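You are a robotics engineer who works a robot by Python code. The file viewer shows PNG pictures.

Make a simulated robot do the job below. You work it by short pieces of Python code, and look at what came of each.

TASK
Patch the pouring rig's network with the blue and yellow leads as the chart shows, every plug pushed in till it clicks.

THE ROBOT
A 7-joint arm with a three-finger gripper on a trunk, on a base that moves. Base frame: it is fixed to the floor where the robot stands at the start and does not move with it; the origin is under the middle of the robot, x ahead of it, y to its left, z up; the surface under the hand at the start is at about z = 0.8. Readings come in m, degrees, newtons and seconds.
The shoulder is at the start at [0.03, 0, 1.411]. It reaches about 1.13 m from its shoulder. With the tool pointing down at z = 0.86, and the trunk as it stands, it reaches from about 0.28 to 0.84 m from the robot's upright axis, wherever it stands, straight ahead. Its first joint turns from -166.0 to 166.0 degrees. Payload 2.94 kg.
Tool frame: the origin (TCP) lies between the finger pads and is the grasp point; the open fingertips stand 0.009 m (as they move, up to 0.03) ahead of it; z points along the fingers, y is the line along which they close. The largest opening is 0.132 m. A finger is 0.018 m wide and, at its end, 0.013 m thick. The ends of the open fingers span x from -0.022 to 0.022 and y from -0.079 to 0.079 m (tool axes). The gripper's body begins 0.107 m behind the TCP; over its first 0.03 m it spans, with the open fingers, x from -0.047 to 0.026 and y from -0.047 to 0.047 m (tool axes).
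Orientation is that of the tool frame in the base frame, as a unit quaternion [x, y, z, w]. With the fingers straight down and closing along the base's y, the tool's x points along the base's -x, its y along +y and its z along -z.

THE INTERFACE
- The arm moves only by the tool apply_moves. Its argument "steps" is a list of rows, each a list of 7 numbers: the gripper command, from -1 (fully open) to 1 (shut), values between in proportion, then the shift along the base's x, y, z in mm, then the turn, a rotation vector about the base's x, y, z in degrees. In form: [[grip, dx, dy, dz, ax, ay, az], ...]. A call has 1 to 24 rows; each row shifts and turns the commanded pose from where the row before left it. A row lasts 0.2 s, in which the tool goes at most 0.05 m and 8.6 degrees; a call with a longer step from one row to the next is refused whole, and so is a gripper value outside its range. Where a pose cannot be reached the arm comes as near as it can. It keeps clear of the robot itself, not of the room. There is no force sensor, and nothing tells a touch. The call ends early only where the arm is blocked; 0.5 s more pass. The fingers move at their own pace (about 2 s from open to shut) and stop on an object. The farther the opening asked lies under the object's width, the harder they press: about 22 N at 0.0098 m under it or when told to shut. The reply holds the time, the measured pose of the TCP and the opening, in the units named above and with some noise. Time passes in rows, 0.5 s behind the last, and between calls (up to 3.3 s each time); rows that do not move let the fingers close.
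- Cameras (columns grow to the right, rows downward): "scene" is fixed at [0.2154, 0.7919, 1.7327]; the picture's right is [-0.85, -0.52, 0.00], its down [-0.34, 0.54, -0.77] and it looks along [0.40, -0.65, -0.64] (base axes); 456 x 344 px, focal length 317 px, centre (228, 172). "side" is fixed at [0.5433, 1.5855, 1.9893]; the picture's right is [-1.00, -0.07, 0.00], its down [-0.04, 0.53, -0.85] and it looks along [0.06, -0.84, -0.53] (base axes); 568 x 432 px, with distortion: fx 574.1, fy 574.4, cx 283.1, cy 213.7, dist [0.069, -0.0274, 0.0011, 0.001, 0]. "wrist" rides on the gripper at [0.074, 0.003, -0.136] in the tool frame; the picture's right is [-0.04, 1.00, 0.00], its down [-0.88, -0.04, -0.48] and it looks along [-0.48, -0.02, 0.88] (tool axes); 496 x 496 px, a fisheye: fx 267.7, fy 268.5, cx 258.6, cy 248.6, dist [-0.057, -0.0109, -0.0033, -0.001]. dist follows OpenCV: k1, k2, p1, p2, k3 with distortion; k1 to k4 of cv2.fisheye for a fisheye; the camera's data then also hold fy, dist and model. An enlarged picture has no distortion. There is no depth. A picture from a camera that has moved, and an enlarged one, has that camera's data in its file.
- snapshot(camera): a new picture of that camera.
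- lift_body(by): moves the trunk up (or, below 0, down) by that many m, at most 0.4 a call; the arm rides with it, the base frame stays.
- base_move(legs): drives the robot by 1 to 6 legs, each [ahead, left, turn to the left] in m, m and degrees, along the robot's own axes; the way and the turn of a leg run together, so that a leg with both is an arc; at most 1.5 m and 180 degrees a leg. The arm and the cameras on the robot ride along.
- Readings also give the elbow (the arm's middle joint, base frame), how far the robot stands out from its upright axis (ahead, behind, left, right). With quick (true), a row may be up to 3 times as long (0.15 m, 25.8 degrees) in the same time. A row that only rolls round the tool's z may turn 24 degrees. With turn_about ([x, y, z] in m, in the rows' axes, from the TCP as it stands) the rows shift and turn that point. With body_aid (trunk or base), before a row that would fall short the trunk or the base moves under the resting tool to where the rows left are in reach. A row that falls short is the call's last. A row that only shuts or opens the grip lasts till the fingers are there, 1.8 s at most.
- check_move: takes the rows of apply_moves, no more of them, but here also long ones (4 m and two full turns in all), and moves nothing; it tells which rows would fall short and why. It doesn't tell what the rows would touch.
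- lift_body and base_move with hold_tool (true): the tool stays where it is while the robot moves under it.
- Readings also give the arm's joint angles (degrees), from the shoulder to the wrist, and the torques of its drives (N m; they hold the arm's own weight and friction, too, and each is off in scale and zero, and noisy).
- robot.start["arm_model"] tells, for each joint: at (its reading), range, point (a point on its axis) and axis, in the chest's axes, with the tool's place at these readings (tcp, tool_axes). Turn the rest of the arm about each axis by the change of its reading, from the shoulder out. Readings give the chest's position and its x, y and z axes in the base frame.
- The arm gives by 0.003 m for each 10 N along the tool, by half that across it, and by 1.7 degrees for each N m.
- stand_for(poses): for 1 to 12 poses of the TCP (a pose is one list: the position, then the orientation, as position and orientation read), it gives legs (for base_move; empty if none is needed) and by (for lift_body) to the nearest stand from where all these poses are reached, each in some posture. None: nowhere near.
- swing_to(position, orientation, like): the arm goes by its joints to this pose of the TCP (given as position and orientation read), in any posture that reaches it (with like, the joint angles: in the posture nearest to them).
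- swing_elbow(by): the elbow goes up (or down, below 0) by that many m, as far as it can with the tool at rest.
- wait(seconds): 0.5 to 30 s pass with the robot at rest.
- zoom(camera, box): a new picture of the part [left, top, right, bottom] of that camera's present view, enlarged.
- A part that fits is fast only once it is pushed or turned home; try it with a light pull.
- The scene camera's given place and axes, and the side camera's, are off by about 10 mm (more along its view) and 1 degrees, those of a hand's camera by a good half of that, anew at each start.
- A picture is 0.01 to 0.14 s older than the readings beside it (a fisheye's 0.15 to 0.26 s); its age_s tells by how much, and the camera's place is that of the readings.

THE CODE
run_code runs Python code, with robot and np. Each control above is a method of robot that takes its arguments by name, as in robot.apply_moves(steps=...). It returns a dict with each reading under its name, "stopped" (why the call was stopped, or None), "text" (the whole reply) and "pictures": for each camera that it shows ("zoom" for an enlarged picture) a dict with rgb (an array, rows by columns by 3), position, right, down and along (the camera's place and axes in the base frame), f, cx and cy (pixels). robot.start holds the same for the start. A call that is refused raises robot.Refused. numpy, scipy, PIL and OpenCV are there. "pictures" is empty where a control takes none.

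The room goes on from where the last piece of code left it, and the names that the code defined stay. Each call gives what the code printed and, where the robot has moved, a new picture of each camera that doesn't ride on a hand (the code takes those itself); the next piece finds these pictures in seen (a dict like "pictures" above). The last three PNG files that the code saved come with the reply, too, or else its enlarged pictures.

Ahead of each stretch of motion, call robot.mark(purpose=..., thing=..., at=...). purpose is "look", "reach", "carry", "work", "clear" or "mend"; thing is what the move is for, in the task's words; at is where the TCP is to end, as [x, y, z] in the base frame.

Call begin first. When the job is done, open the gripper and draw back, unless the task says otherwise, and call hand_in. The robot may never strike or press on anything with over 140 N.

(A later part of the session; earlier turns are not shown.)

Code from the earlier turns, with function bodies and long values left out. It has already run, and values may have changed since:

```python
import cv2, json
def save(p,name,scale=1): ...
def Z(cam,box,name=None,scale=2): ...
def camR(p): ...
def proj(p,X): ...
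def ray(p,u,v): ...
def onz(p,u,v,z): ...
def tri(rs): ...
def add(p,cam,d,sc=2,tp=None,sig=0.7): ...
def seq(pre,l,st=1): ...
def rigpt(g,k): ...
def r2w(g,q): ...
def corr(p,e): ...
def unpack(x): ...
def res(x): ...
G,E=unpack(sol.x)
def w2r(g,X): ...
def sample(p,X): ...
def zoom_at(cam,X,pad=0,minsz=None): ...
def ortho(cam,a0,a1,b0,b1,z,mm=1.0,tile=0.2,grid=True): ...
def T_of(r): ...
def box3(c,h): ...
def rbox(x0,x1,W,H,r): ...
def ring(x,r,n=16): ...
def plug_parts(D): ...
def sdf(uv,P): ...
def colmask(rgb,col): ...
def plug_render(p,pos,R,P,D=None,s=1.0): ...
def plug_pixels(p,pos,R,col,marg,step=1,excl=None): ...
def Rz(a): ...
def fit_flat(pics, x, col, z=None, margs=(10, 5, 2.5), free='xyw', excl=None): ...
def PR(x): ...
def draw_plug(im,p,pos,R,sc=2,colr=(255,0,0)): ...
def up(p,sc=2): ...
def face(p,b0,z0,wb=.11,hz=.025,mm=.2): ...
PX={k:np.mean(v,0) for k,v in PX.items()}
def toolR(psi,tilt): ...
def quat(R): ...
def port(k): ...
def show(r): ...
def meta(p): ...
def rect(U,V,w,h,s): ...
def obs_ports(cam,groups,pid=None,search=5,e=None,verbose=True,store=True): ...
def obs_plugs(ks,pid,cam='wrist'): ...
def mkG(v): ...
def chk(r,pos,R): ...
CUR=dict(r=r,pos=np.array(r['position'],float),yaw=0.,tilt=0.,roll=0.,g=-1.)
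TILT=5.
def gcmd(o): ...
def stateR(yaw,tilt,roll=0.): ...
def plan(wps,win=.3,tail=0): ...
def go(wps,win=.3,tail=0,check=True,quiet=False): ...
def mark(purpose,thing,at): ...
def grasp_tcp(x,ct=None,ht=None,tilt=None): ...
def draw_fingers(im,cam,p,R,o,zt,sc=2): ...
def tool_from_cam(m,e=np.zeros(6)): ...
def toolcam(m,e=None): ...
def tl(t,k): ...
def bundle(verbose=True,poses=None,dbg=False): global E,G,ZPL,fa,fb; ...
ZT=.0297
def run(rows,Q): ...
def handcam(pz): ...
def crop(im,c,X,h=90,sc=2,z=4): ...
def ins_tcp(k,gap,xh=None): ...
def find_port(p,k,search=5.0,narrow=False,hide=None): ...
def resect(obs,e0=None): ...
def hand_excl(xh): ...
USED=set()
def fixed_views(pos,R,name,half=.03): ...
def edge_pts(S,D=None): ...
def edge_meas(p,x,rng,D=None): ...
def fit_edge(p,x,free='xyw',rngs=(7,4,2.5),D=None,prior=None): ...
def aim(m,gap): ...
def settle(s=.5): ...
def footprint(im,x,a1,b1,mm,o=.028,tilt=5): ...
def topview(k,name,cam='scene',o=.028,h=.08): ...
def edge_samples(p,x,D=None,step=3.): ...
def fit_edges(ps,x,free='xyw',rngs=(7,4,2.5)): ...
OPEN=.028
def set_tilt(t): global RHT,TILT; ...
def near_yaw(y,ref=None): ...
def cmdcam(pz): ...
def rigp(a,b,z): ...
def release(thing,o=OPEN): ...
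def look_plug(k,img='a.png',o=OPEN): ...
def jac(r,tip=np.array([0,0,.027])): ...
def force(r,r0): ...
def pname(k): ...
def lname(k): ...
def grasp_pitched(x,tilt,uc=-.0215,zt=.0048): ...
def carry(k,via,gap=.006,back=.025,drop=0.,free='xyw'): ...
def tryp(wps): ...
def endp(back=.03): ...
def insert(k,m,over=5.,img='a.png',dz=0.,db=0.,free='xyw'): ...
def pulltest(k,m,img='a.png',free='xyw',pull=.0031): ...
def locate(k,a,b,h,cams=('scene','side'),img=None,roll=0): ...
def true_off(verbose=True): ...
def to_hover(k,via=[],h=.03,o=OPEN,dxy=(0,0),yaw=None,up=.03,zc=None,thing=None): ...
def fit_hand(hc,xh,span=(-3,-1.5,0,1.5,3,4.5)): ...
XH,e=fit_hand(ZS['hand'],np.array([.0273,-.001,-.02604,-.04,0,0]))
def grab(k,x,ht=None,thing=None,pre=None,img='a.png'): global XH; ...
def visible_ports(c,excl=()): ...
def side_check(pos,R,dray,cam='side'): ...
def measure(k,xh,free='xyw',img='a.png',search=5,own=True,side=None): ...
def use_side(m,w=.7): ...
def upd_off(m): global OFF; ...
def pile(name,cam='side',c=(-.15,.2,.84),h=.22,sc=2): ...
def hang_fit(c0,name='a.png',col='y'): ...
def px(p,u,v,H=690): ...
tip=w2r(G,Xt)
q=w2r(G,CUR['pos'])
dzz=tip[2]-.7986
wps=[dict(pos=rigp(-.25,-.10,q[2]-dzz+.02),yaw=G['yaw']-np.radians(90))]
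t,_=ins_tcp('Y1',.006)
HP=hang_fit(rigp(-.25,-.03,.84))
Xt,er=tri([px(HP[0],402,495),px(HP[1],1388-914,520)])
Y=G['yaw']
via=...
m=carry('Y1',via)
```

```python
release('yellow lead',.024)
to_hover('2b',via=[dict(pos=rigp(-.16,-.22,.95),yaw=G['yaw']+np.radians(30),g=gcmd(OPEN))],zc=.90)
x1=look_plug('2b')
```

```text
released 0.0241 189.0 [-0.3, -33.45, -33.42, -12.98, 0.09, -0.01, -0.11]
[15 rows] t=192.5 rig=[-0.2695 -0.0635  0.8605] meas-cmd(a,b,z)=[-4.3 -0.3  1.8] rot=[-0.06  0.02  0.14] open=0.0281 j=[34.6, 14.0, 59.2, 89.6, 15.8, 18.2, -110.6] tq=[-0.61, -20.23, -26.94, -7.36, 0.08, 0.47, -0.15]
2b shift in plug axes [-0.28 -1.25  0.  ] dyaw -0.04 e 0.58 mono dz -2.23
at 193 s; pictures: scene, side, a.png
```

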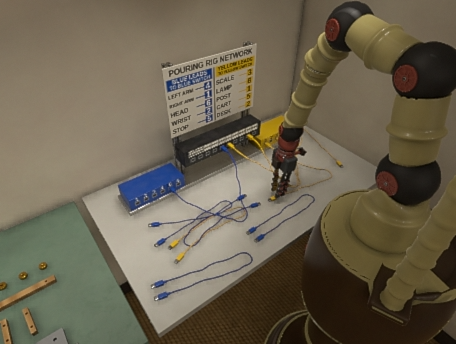

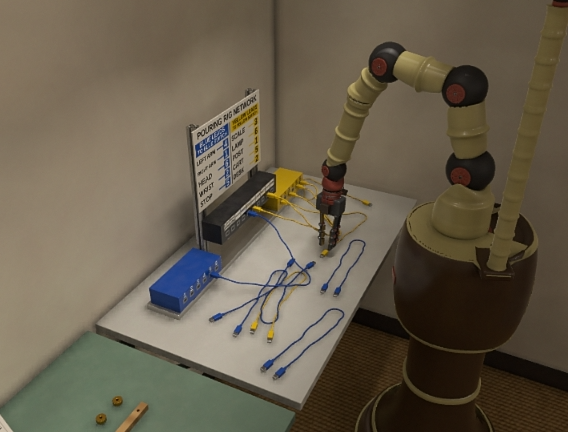

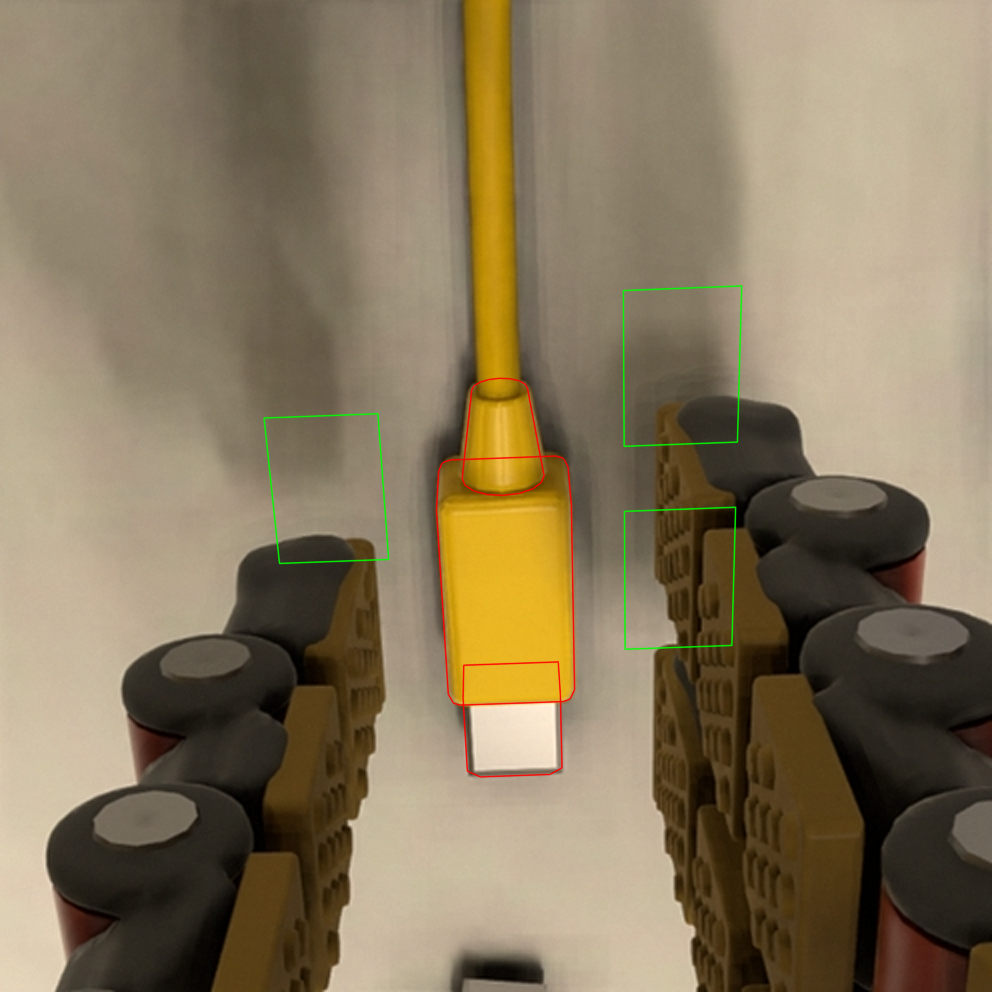

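```python
ok=grab('2b',x1,img='c.png'); print(ok,XH,CUR['r']['opening'])
if .0138<CUR['r']['opening']<.0163:
    q=w2r(G,CUR['pos'])
    m=carry('P8',[dict(pos=rigp(q[0],q[1],q[2]+.03),v=.1),dict(pos=rigp(-.21,-.075,.965),yaw=G['yaw']+np.radians(35),v=.2),dict(pos=rigp(-.13,-.088,.975),yaw='end',v=.2)])
```

```text
[5 rows] t=195.0 rig=[-0.2671 -0.0645  0.8301] meas-cmd=[-3.  -0.9  1.4] open=0.015 tq=[-0.09, -21.49, -25.26, -6.64, 0.19, 0.37, -0.03] stop=None
start [ 27.29  -0.3  -26.04] fit [ 27.07  -0.58 -26.04] -1.43 0.8 | mono [ 27.12  -0.58 -26.11] 0.8 | +pitch [ 27.23  -0.58 -26.24] -0.6
True [ 0.0271 -0.0006 -0.0261 -0.025   0.      0.    ] 0.015
[18 rows] t=199.1 rig=[-0.0475 -0.0891  0.9647] meas-cmd(a,b,z)=[-4.3  0.8  2.6] rot=[-0.04 -0.01 -0.05] open=0.015 j=[31.0, 29.9, 36.1, 72.3, 1.8, 36.4, -12.1] tq=[0.37, -28.33, -33.89, -12.72, 0.1, 0.09, -0.14]
P8: ports ['P2', 'P3', 'P4', 'P10', 'Y2', 'Y4', 'P8'] res 1.3 own [-0.04 -0.27] q0.46 | in hand [ 27.07  -0.49 -26.08] [-1.  0.  0.] e0.52
  nose-port(a,b,z) [-7.2   0.45  0.13] ypr [0.54 0.02 0.04] true-cmd [-3.9 -0.1  2.5]
  side view: along the ray 0.2 mm (contrast 1.15) -> [ 0.13  0.   -0.15]
at 200 s; pictures: scene, side, c.png, b.png, a.png
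```

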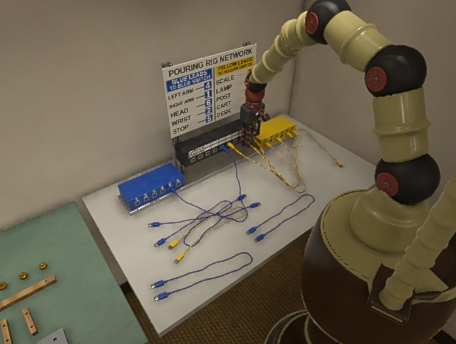

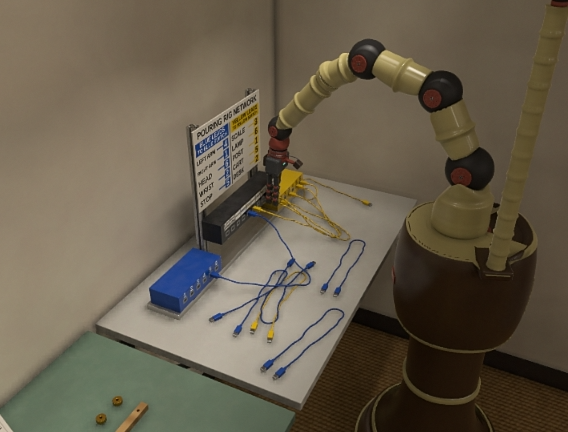

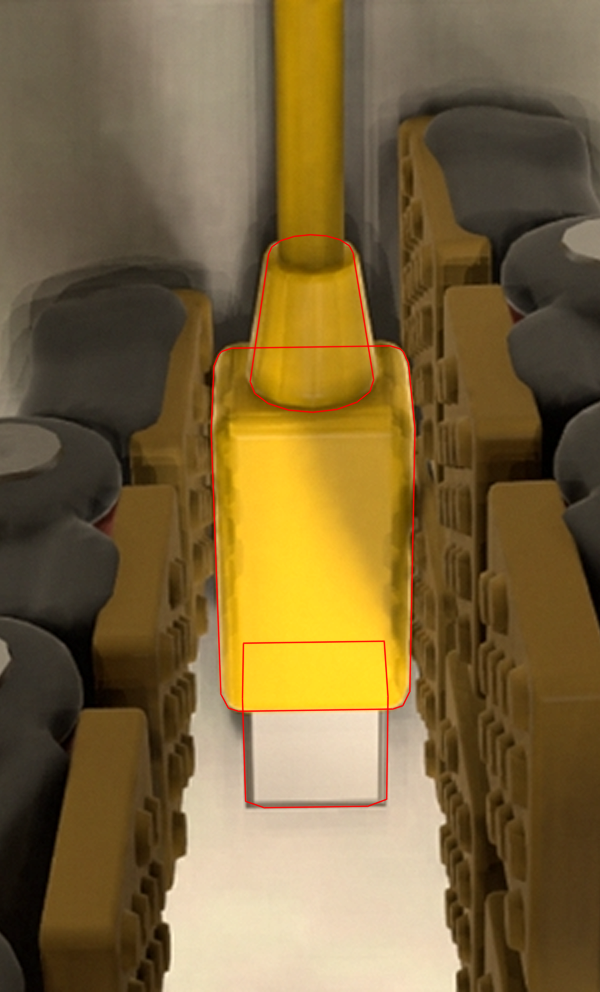

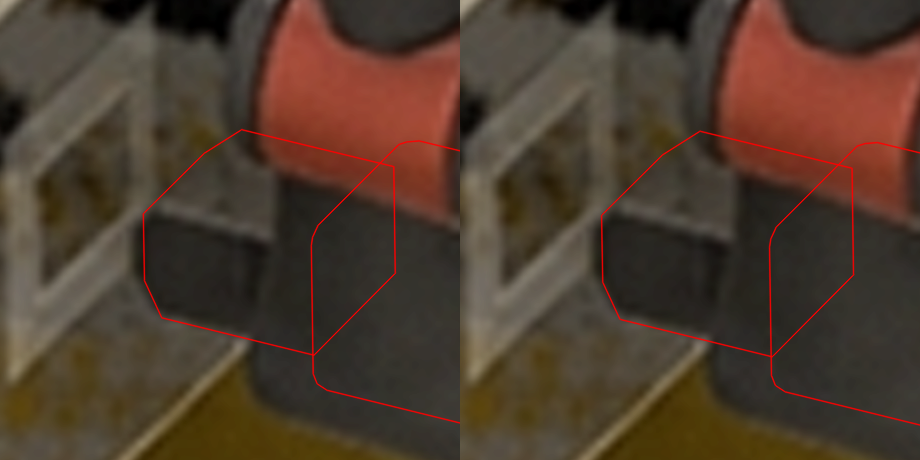

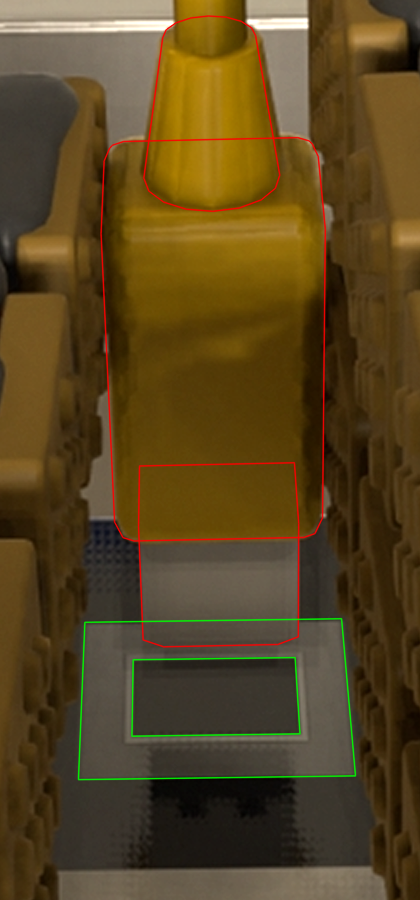

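```python
use_side(m,.7); m2=insert('P8',m); upd_off(m); print(USED)
save(ortho('scene',-.42,-.02,-.05,.55,0.803,mm=.5),'b.png')
save(ortho('side',-.42,-.02,-.05,.55,0.803,mm=.5),'c.png')
```

```text
entering [3.4 0.6 0.5]
home [13.1  1.1 -1.8]
P8: ports ['P2', 'P3', 'P4', 'P10', 'Y2', 'Y4'] res 0.7 own [0. 0.] q9.00 | in hand [ 27.34  -0.49 -26.19] [-0.8  0.   0. ] e0.49
  nose-port(a,b,z) [12.83  0.03 -0.32] ypr [ 0.24 -0.3   0.03] true-cmd [ 0.1 -0.2  1.9]
pull [-7.3 -0.6  3.2] held back 4.01 mm, depth by hand 12.51 HOLDS
{'B5', 'P9', 'P6', 'P5', 'Y5', 'Y1', 'Y3', 'P8', 'Y6'}
at 203 s; pictures: scene, side, a.png, b.png, c.png
```

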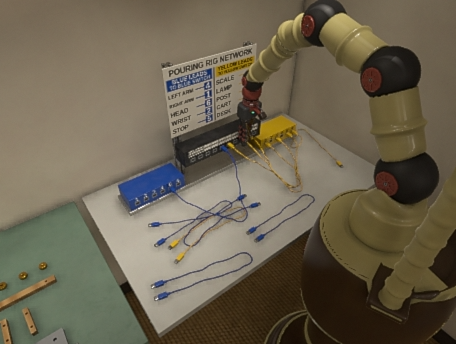

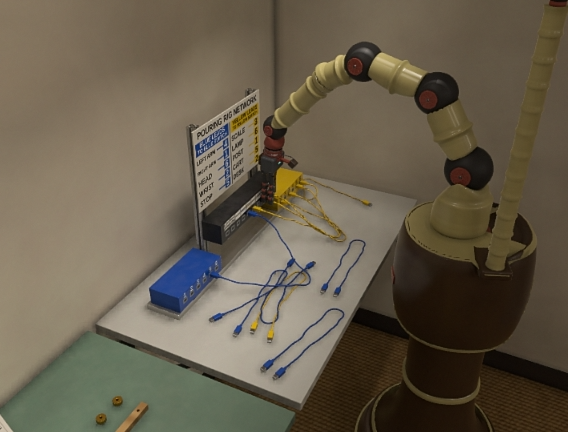

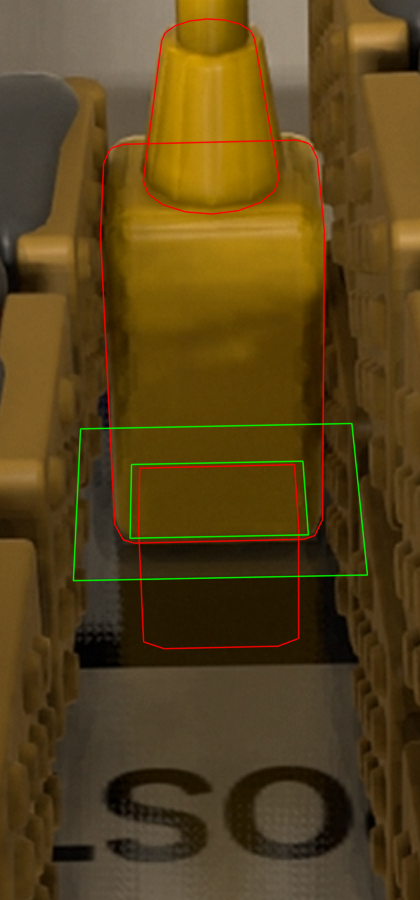

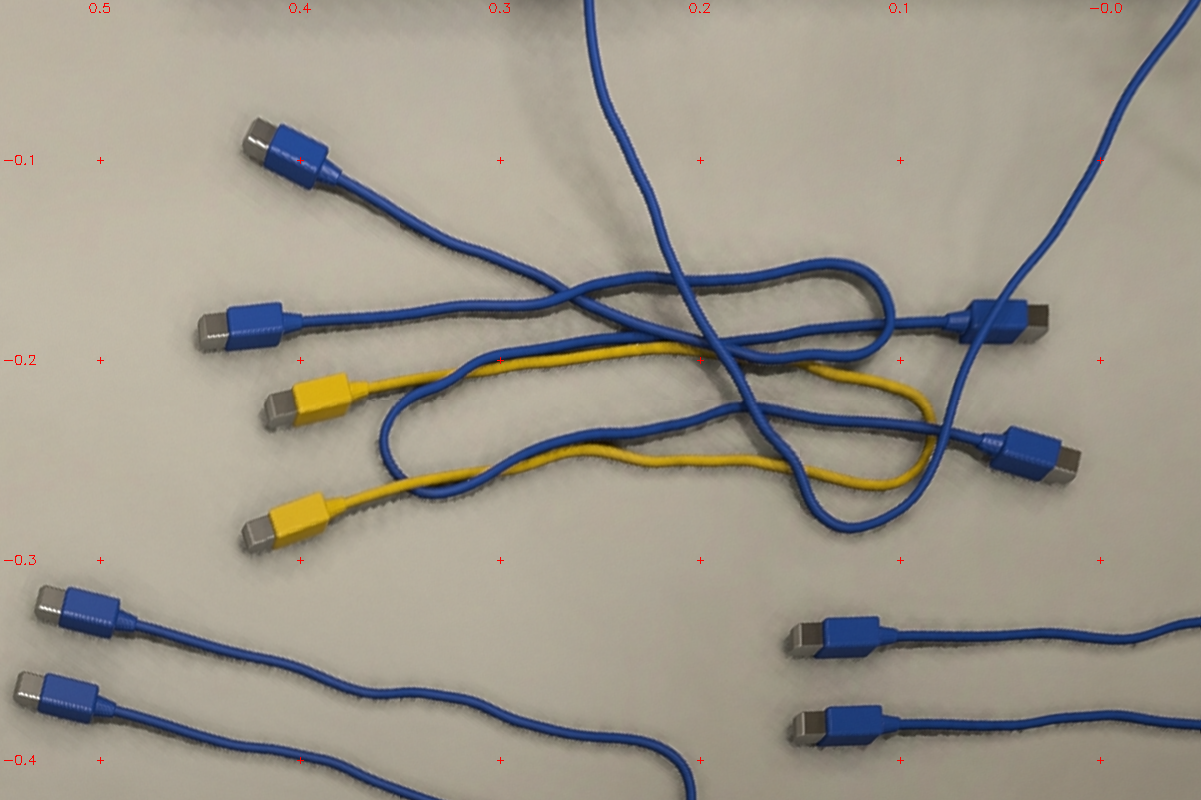

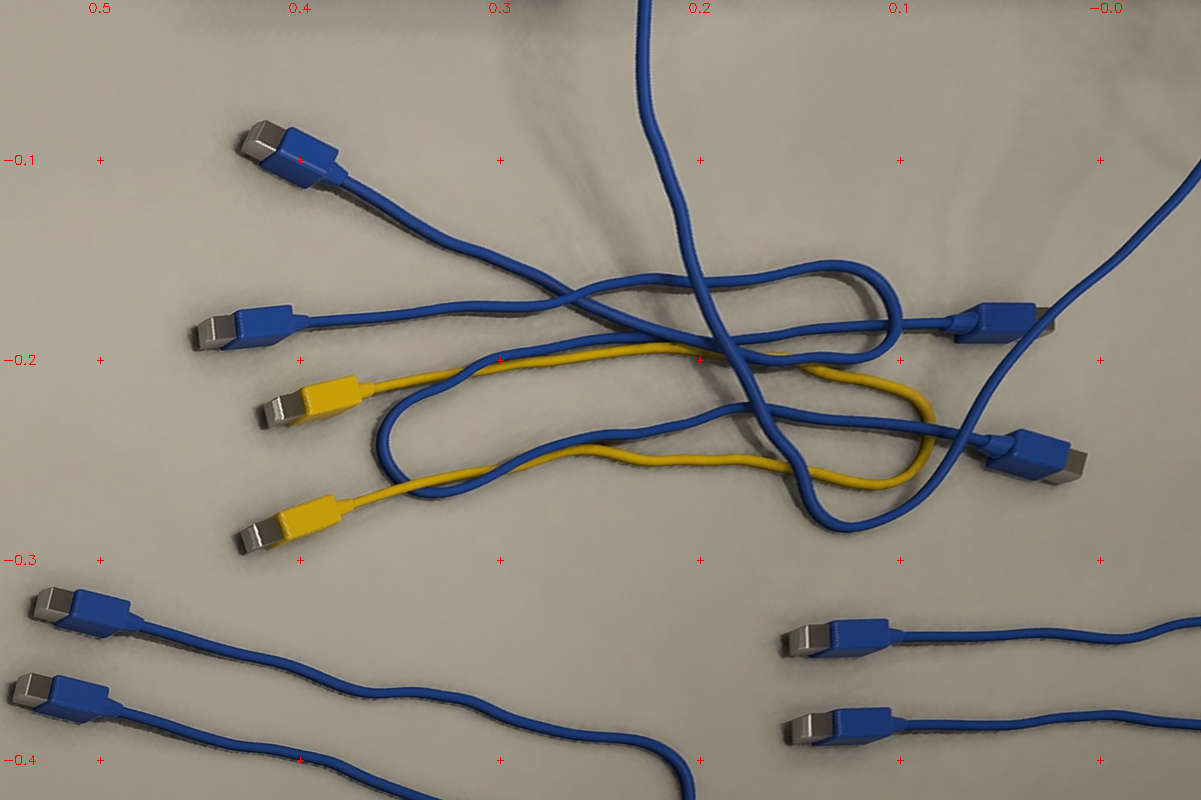

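```python
im=locate('3b',-.287,.412,112,img='b.png')
release('yellow lead',.024)
to_hover('3b',via=[dict(pos=rigp(-.10,-.05,1.01),g=gcmd(OPEN))],zc=.92,up=.035)
x1=look_plug('3b')
```

```text
3b [-0.2862  0.4156  0.805 ] hd 108.9 col 0.14 edge 0.83 | free dz 0.1 p 0.8 r 1.3 e 0.84
released 0.0242 204.1 [-0.63, -30.26, -34.07, -12.95, 0.05, -0.02, -0.09]
[21 rows] t=209.4 rig=[-0.2769  0.3904  0.8615] meas-cmd(a,b,z)=[-2.9  0.5  2.9] rot=[-0.21 -0.05  0.22] open=0.028 j=[-17.3, 28.4, 47.5, 77.1, 10.7, 25.4, -79.8] tq=[-0.23, -25.41, -33.33, -7.61, 0.1, 0.1, -0.07]
3b shift in plug axes [0.45 1.3  0.  ] dyaw 1.02 e 0.36 mono dz 3.66
at 210 s; pictures: scene, side, b.png, a.png
```

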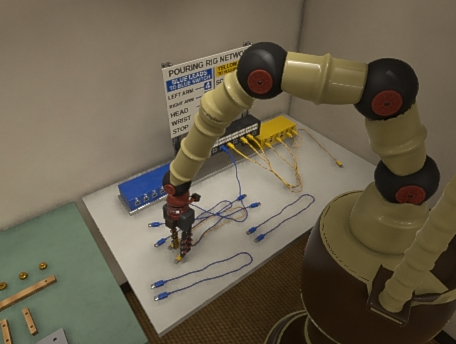

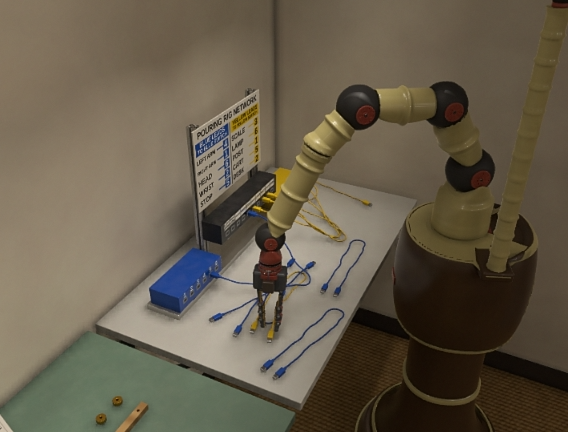

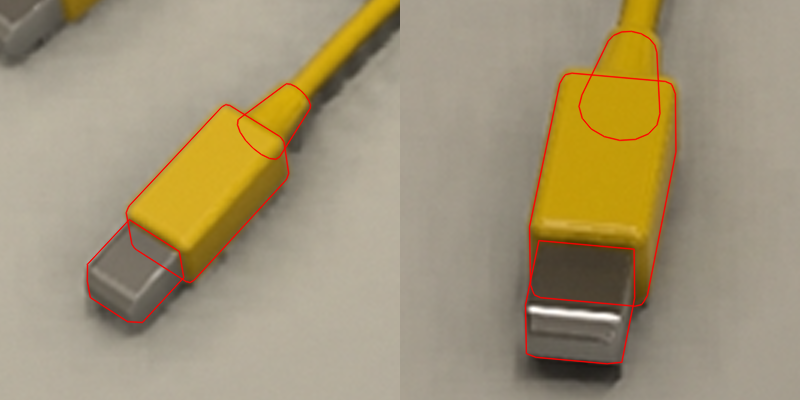

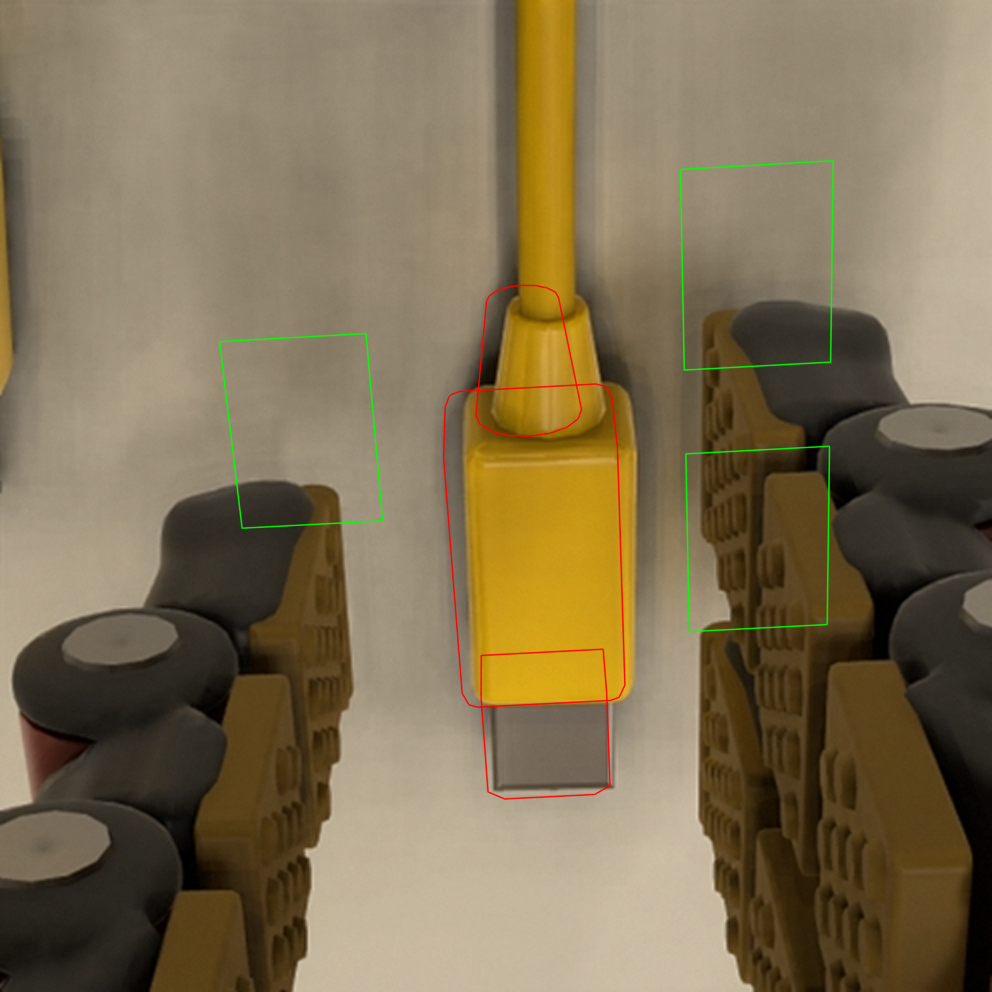

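```python
def look_plug(k,img='a.png',o=OPEN):
    x=PX[k]; c=x[:3]+Rz(x[3])@[-.015,0,0]; pz=cmdcam(zoom_at('wrist',box3(c,.04),minsz=90)); best=None
    for dy in(0,-.002,.002,-.004,.004):
        for dx in(0,-.002,.002):
            xs=x.copy(); xs[:3]+=Rz(x[3])@[dx,dy,0]; x1,e=fit_edges([pz],xs,rngs=(10,6,4,2.5))
            if best is None or e>best[1]: best=(x1,e)
    x1,e=best; x2,e2=fit_edges([pz],x1,'xyzw',rngs=(3,2.5))
    print(k,'shift in plug axes',(Rz(x[3]).T@(x1-x)[:3]*1e3).round(2),'dyaw %.2f e %.2f'%(np.degrees(x1[3]-x[3]),e),'mono dz %.2f'%((x2[2]-x[2])*1e3))
    im=draw_plug(np.clip(up(pz)*1.3,0,255).astype(np.uint8),pz,*PR(x1)); save(draw_fingers(im,pz,grasp_tcp(x1),stateR(x1[3],TILT),o,ZT),img); return x1
x1=look_plug('3b')
```

```text
3b shift in plug axes [0.43 2.14 0.  ] dyaw -0.98 e 0.53 mono dz -1.33
at 210 s; pictures: a.png
```

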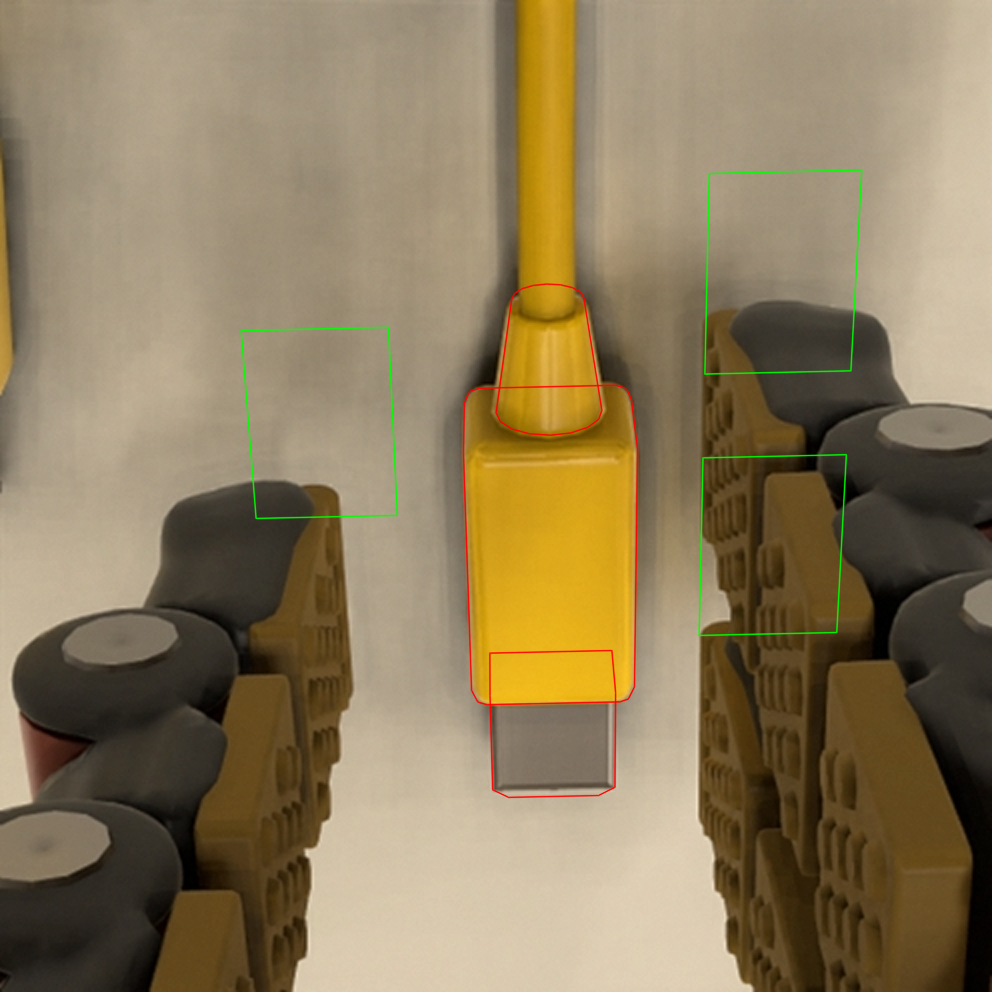

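```python
ok=grab('3b',x1,img='c.png'); print(ok,XH,CUR['r']['opening'])
if .0138<CUR['r']['opening']<.0163:
    q=w2r(G,CUR['pos']); t,_=ins_tcp('P10',.006); mark('carry','yellow lead out from under the blue leads, to DESK',t)
    go([dict(pos=rigp(q[0],q[1],q[2]+.03),v=.1),dict(pos=rigp(-.245,.38,.95),yaw=G['yaw']+np.radians(95),v=.18),dict(pos=rigp(-.24,.36,1.13),yaw=G['yaw']+np.radians(90),v=.18)])
    pile('a.png','side',c=(-.22,.25,.86),h=.2); pile('b.png','scene',c=(-.22,.25,.86),h=.2)
```

```text
[5 rows] t=211.8 rig=[-0.2789  0.3897  0.8314] meas-cmd=[-2.4  0.2  2.8] open=0.015 tq=[-0.86, -26.78, -29.07, -9.11, -0.02, 0.08, 0.03] stop=None
start [ 27.29  -0.3  -26.04] fit [ 27.81  -0.22 -26.04] -0.33 0.74 | mono [ 27.31  -0.19 -25.45] 0.69 | +pitch [ 27.35  -0.2  -25.76] 2.0
True [ 0.0276 -0.0002 -0.0257 -0.005   0.      0.    ] 0.015
[11 rows] t=214.6 rig=[-0.243   0.36    1.1315] meas-cmd(a,b,z)=[-3.   0.   1.5] rot=[-0.14  0.02  0.02] open=0.015 j=[-13.3, 7.2, 35.7, 85.6, 5.3, 48.5, -58.4] tq=[-0.9, -22.85, -32.22, -14.5, 0.19, 0.06, -0.08]
at 215 s; pictures: scene, side, c.png, a.png, b.png
```

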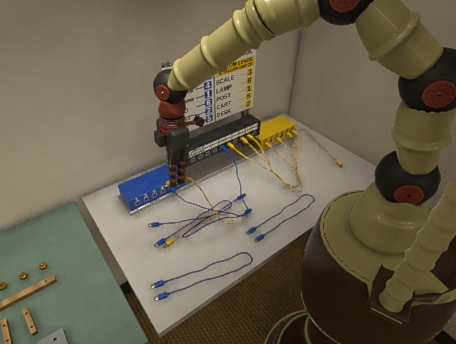

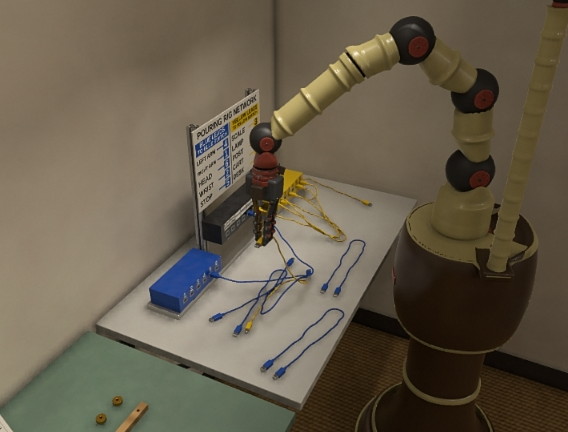

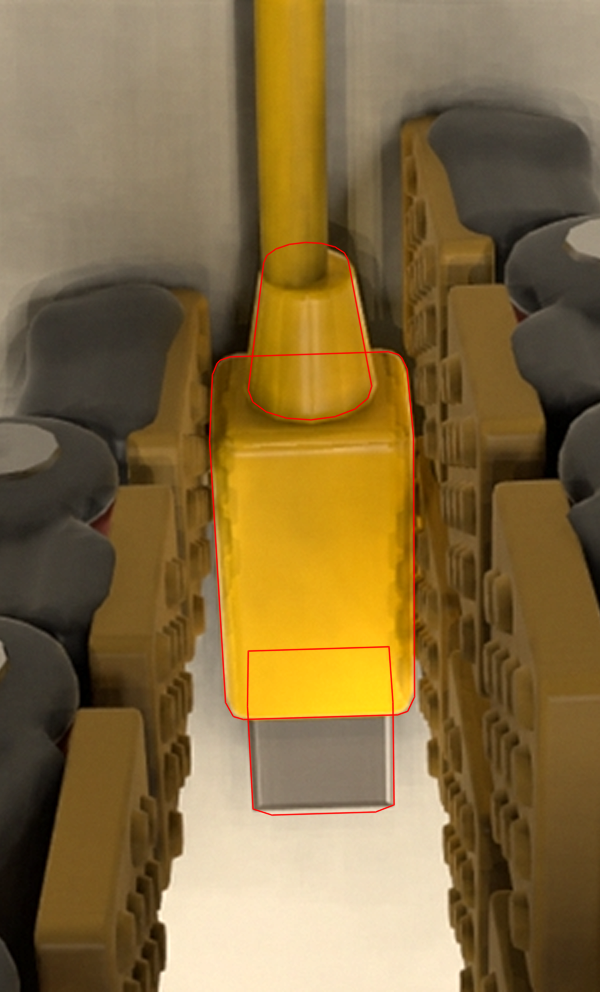

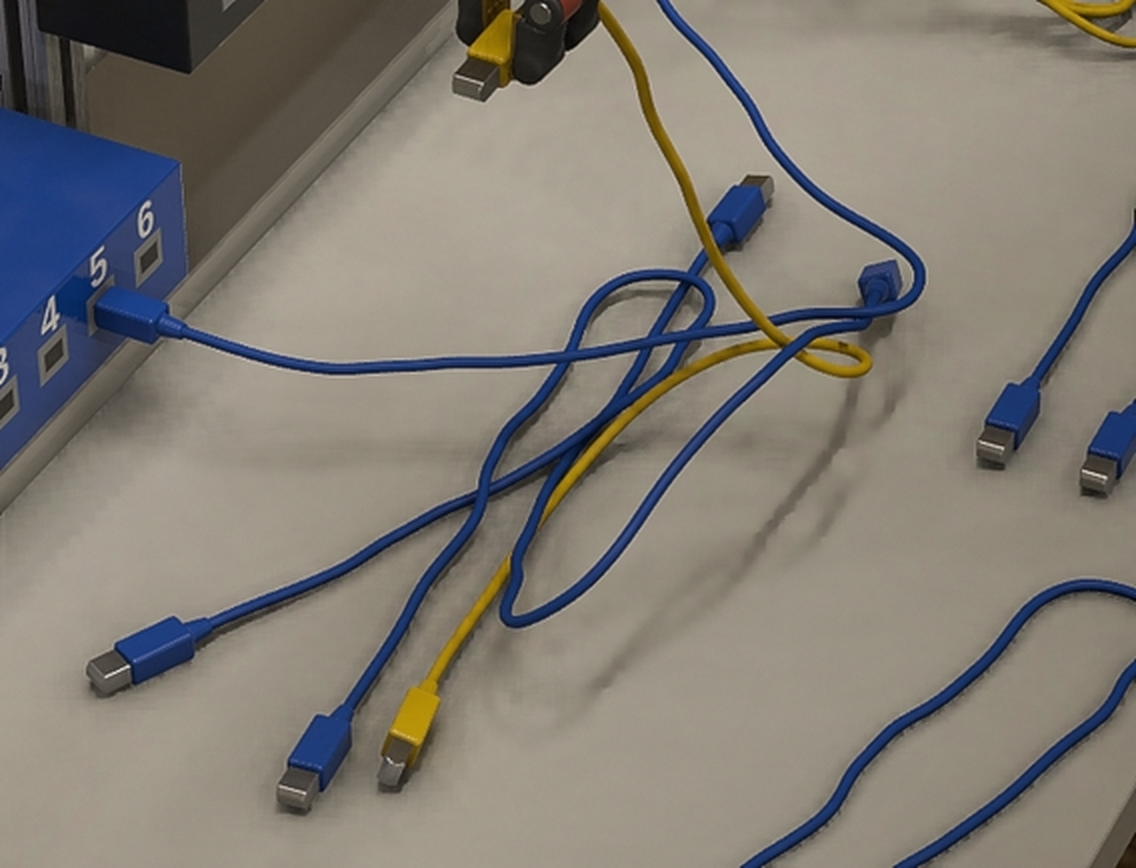

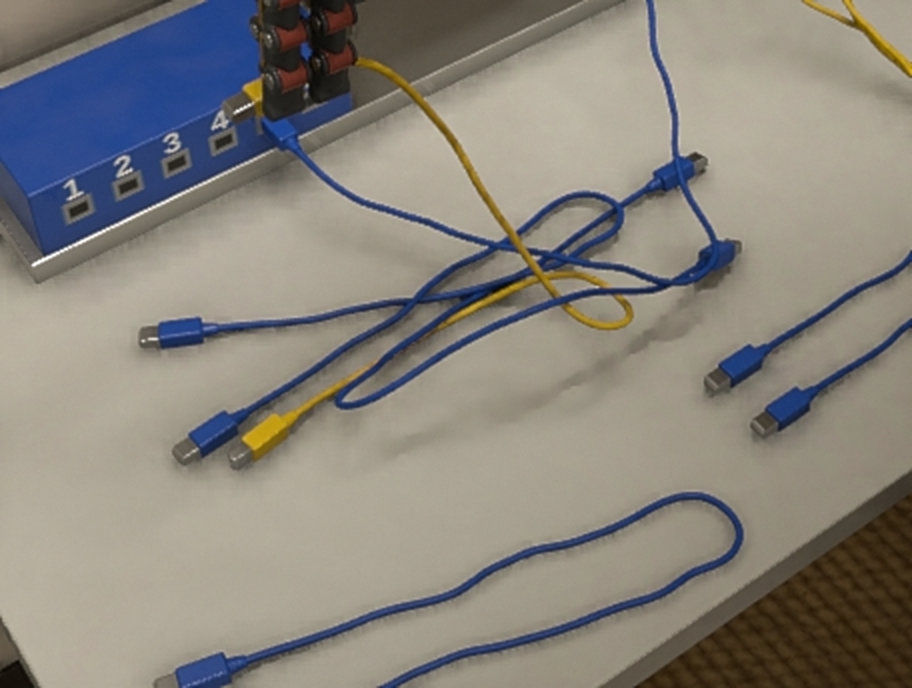

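```python
wps=[dict(pos=rigp(-.17,.39,1.33),v=.16)]
print(tryp(wps+[dict(pos=rigp(-.2,.36,1.56))]))
go(wps)
pile('a.png','side',c=(-.2,.25,.88),h=.2); pile('b.png','scene',c=(-.2,.25,.88),h=.2)
```

```text
(14, 'every row is in reach')
[9 rows] t=218.1 rig=[-0.1739  0.3903  1.3315] meas-cmd(a,b,z)=[-3.9  0.3  1.5] rot=[-0.11 -0.14  0.01] open=0.015 j=[-11.9, 14.7, 20.3, 66.6, 4.2, 75.4, -57.4] tq=[-0.26, -25.61, -32.73, -16.49, 0.23, 0.16, -0.09]
at 218 s; pictures: scene, side, a.png, b.png
```

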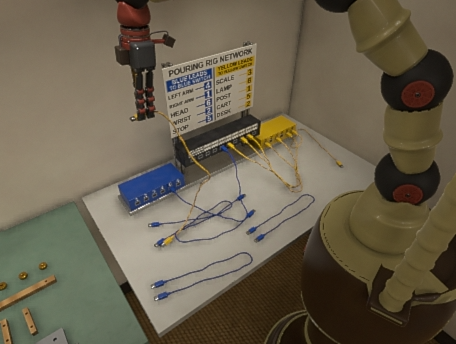

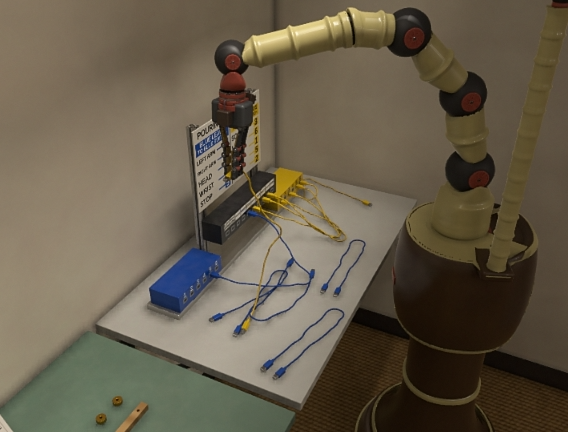

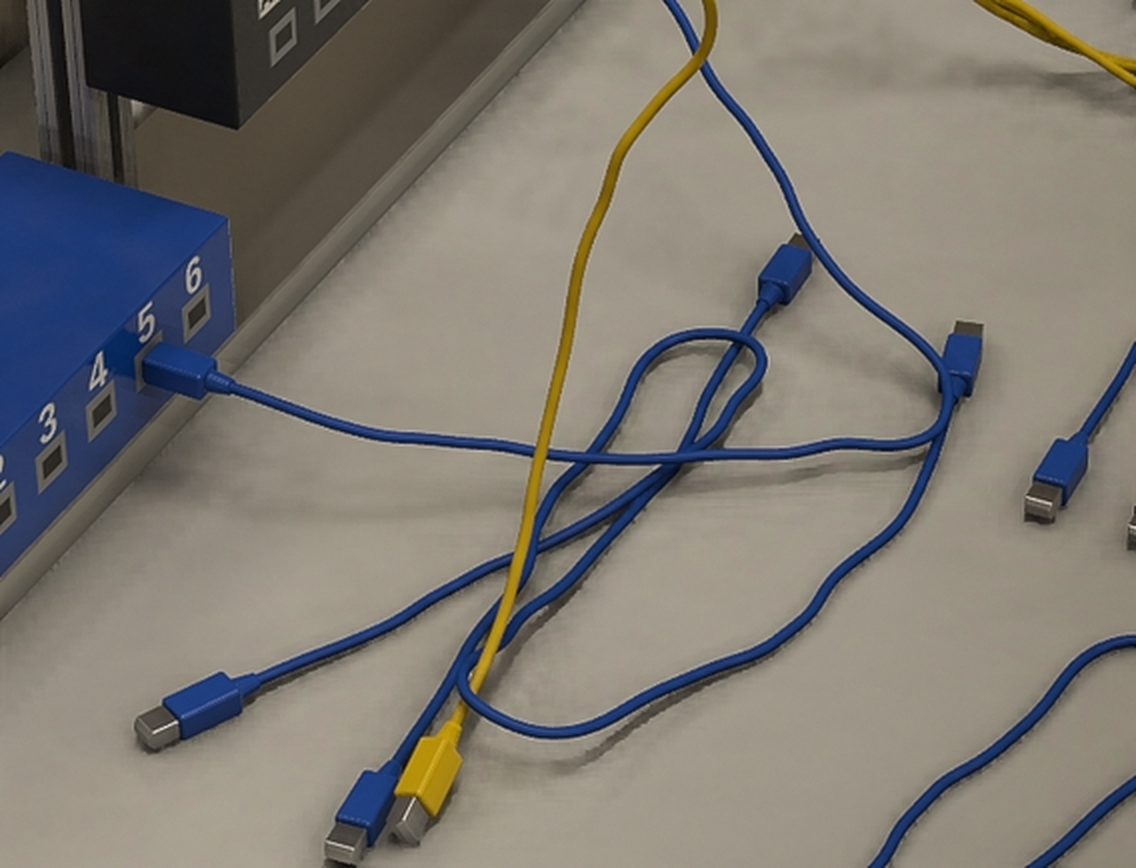

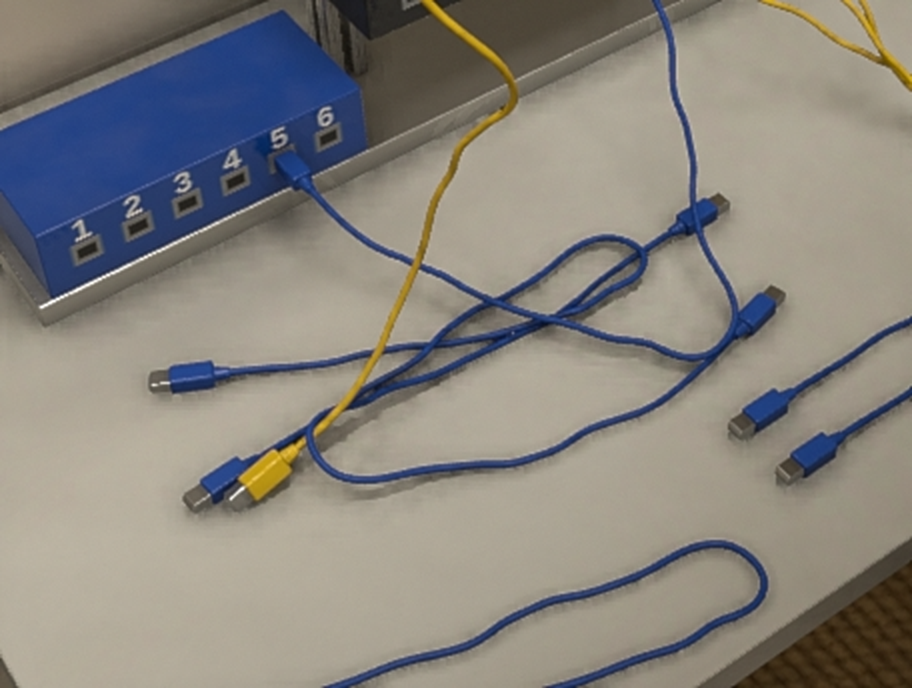

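```python
go([dict(pos=rigp(-.21,.39,1.47),v=.14),dict(pos=rigp(-.23,.37,1.57),v=.1)],win=.5)
pile('a.png','side',c=(-.2,.25,.88),h=.2); pile('b.png','scene',c=(-.2,.25,.88),h=.2)
```

```text
[13 rows] t=221.1 rig=[-0.234   0.3679  1.5711] meas-cmd(a,b,z)=[-4.  -2.1  1.1] rot=[-0.14  0.02  0.02] open=0.015 j=[-13.4, 17.5, 4.9, 49.5, 4.1, 105.0, -53.7] tq=[-1.11, -22.71, -28.41, -15.55, 0.18, 0.18, 0.02]
at 222 s; pictures: scene, side, a.png, b.png
```

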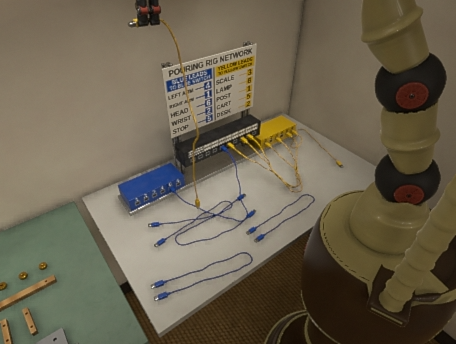

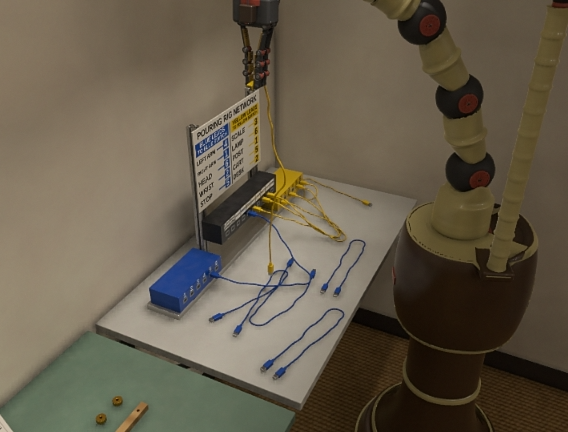

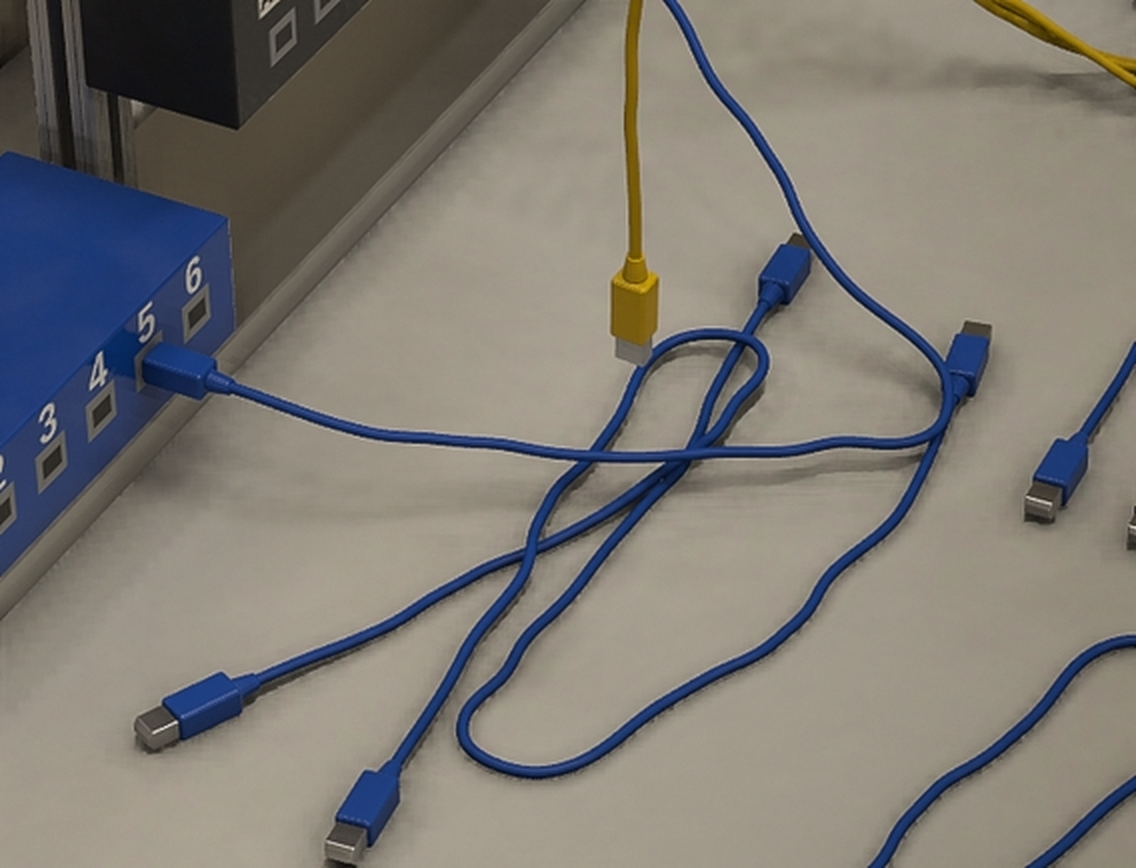

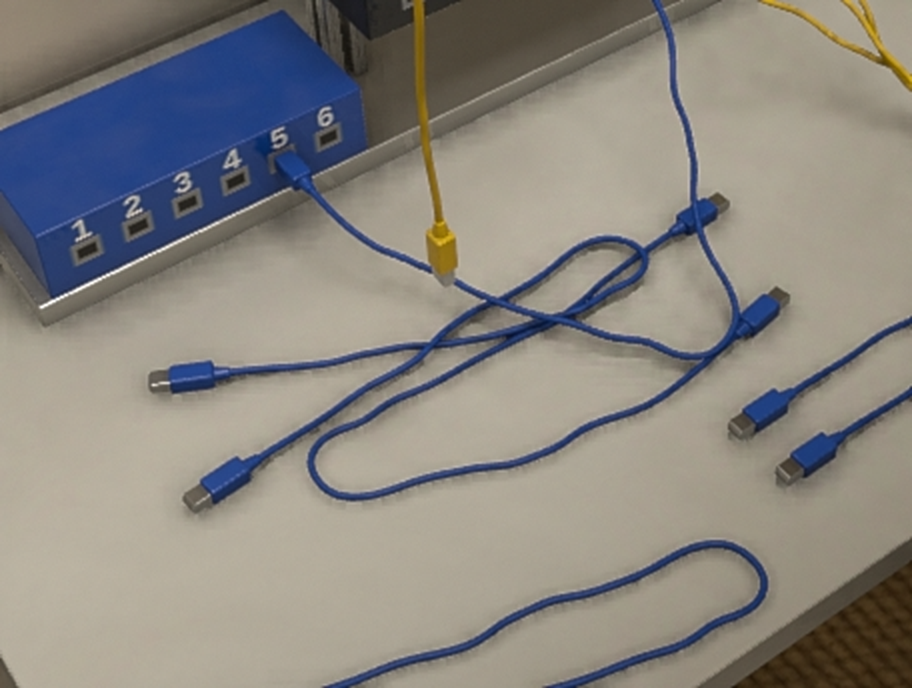

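```python
def tip_of(c0):
    rs=[]
    for cam in('scene','side'):
        p=corr(zoom_at(cam,np.vstack([box3(c0,.07),c0+[0,0,.07],c0-[0,0,.05]])),E[cam]); M=colmask(p['rgb'],'y')>.6
        D=cv2.distanceTransform(M.astype(np.uint8),cv2.DIST_L2,5); ys,xs=np.nonzero(D>.75*D.max()); rs.append(ray(p,xs.mean()+.5,ys.mean()+.5))
    X,er=tri(rs); return w2r(G,X),er[0]
for i in range(4): print(tip_of(rigp(-.23,.3,.94)))
print(w2r(G,CUR['pos']))
save(ortho('scene',-.5,.1,-.6,.6,0.805),'b.png')
HP=hang_fit(rigp(-.23,.3,.93))
```

```text
(array([-0.2228,  0.2879,  0.9498]), np.float64(8.511450077160455e-05))
(array([-0.2227,  0.288 ,  0.9498]), np.float64(3.6940980741480116e-05))
(array([-0.2228,  0.288 ,  0.9498]), np.float64(7.126130453711445e-05))
(array([-0.2228,  0.288 ,  0.9498]), np.float64(4.103230471033705e-05))
[-0.23  0.37  1.57]
at 223 s; pictures: b.png, a.png
```

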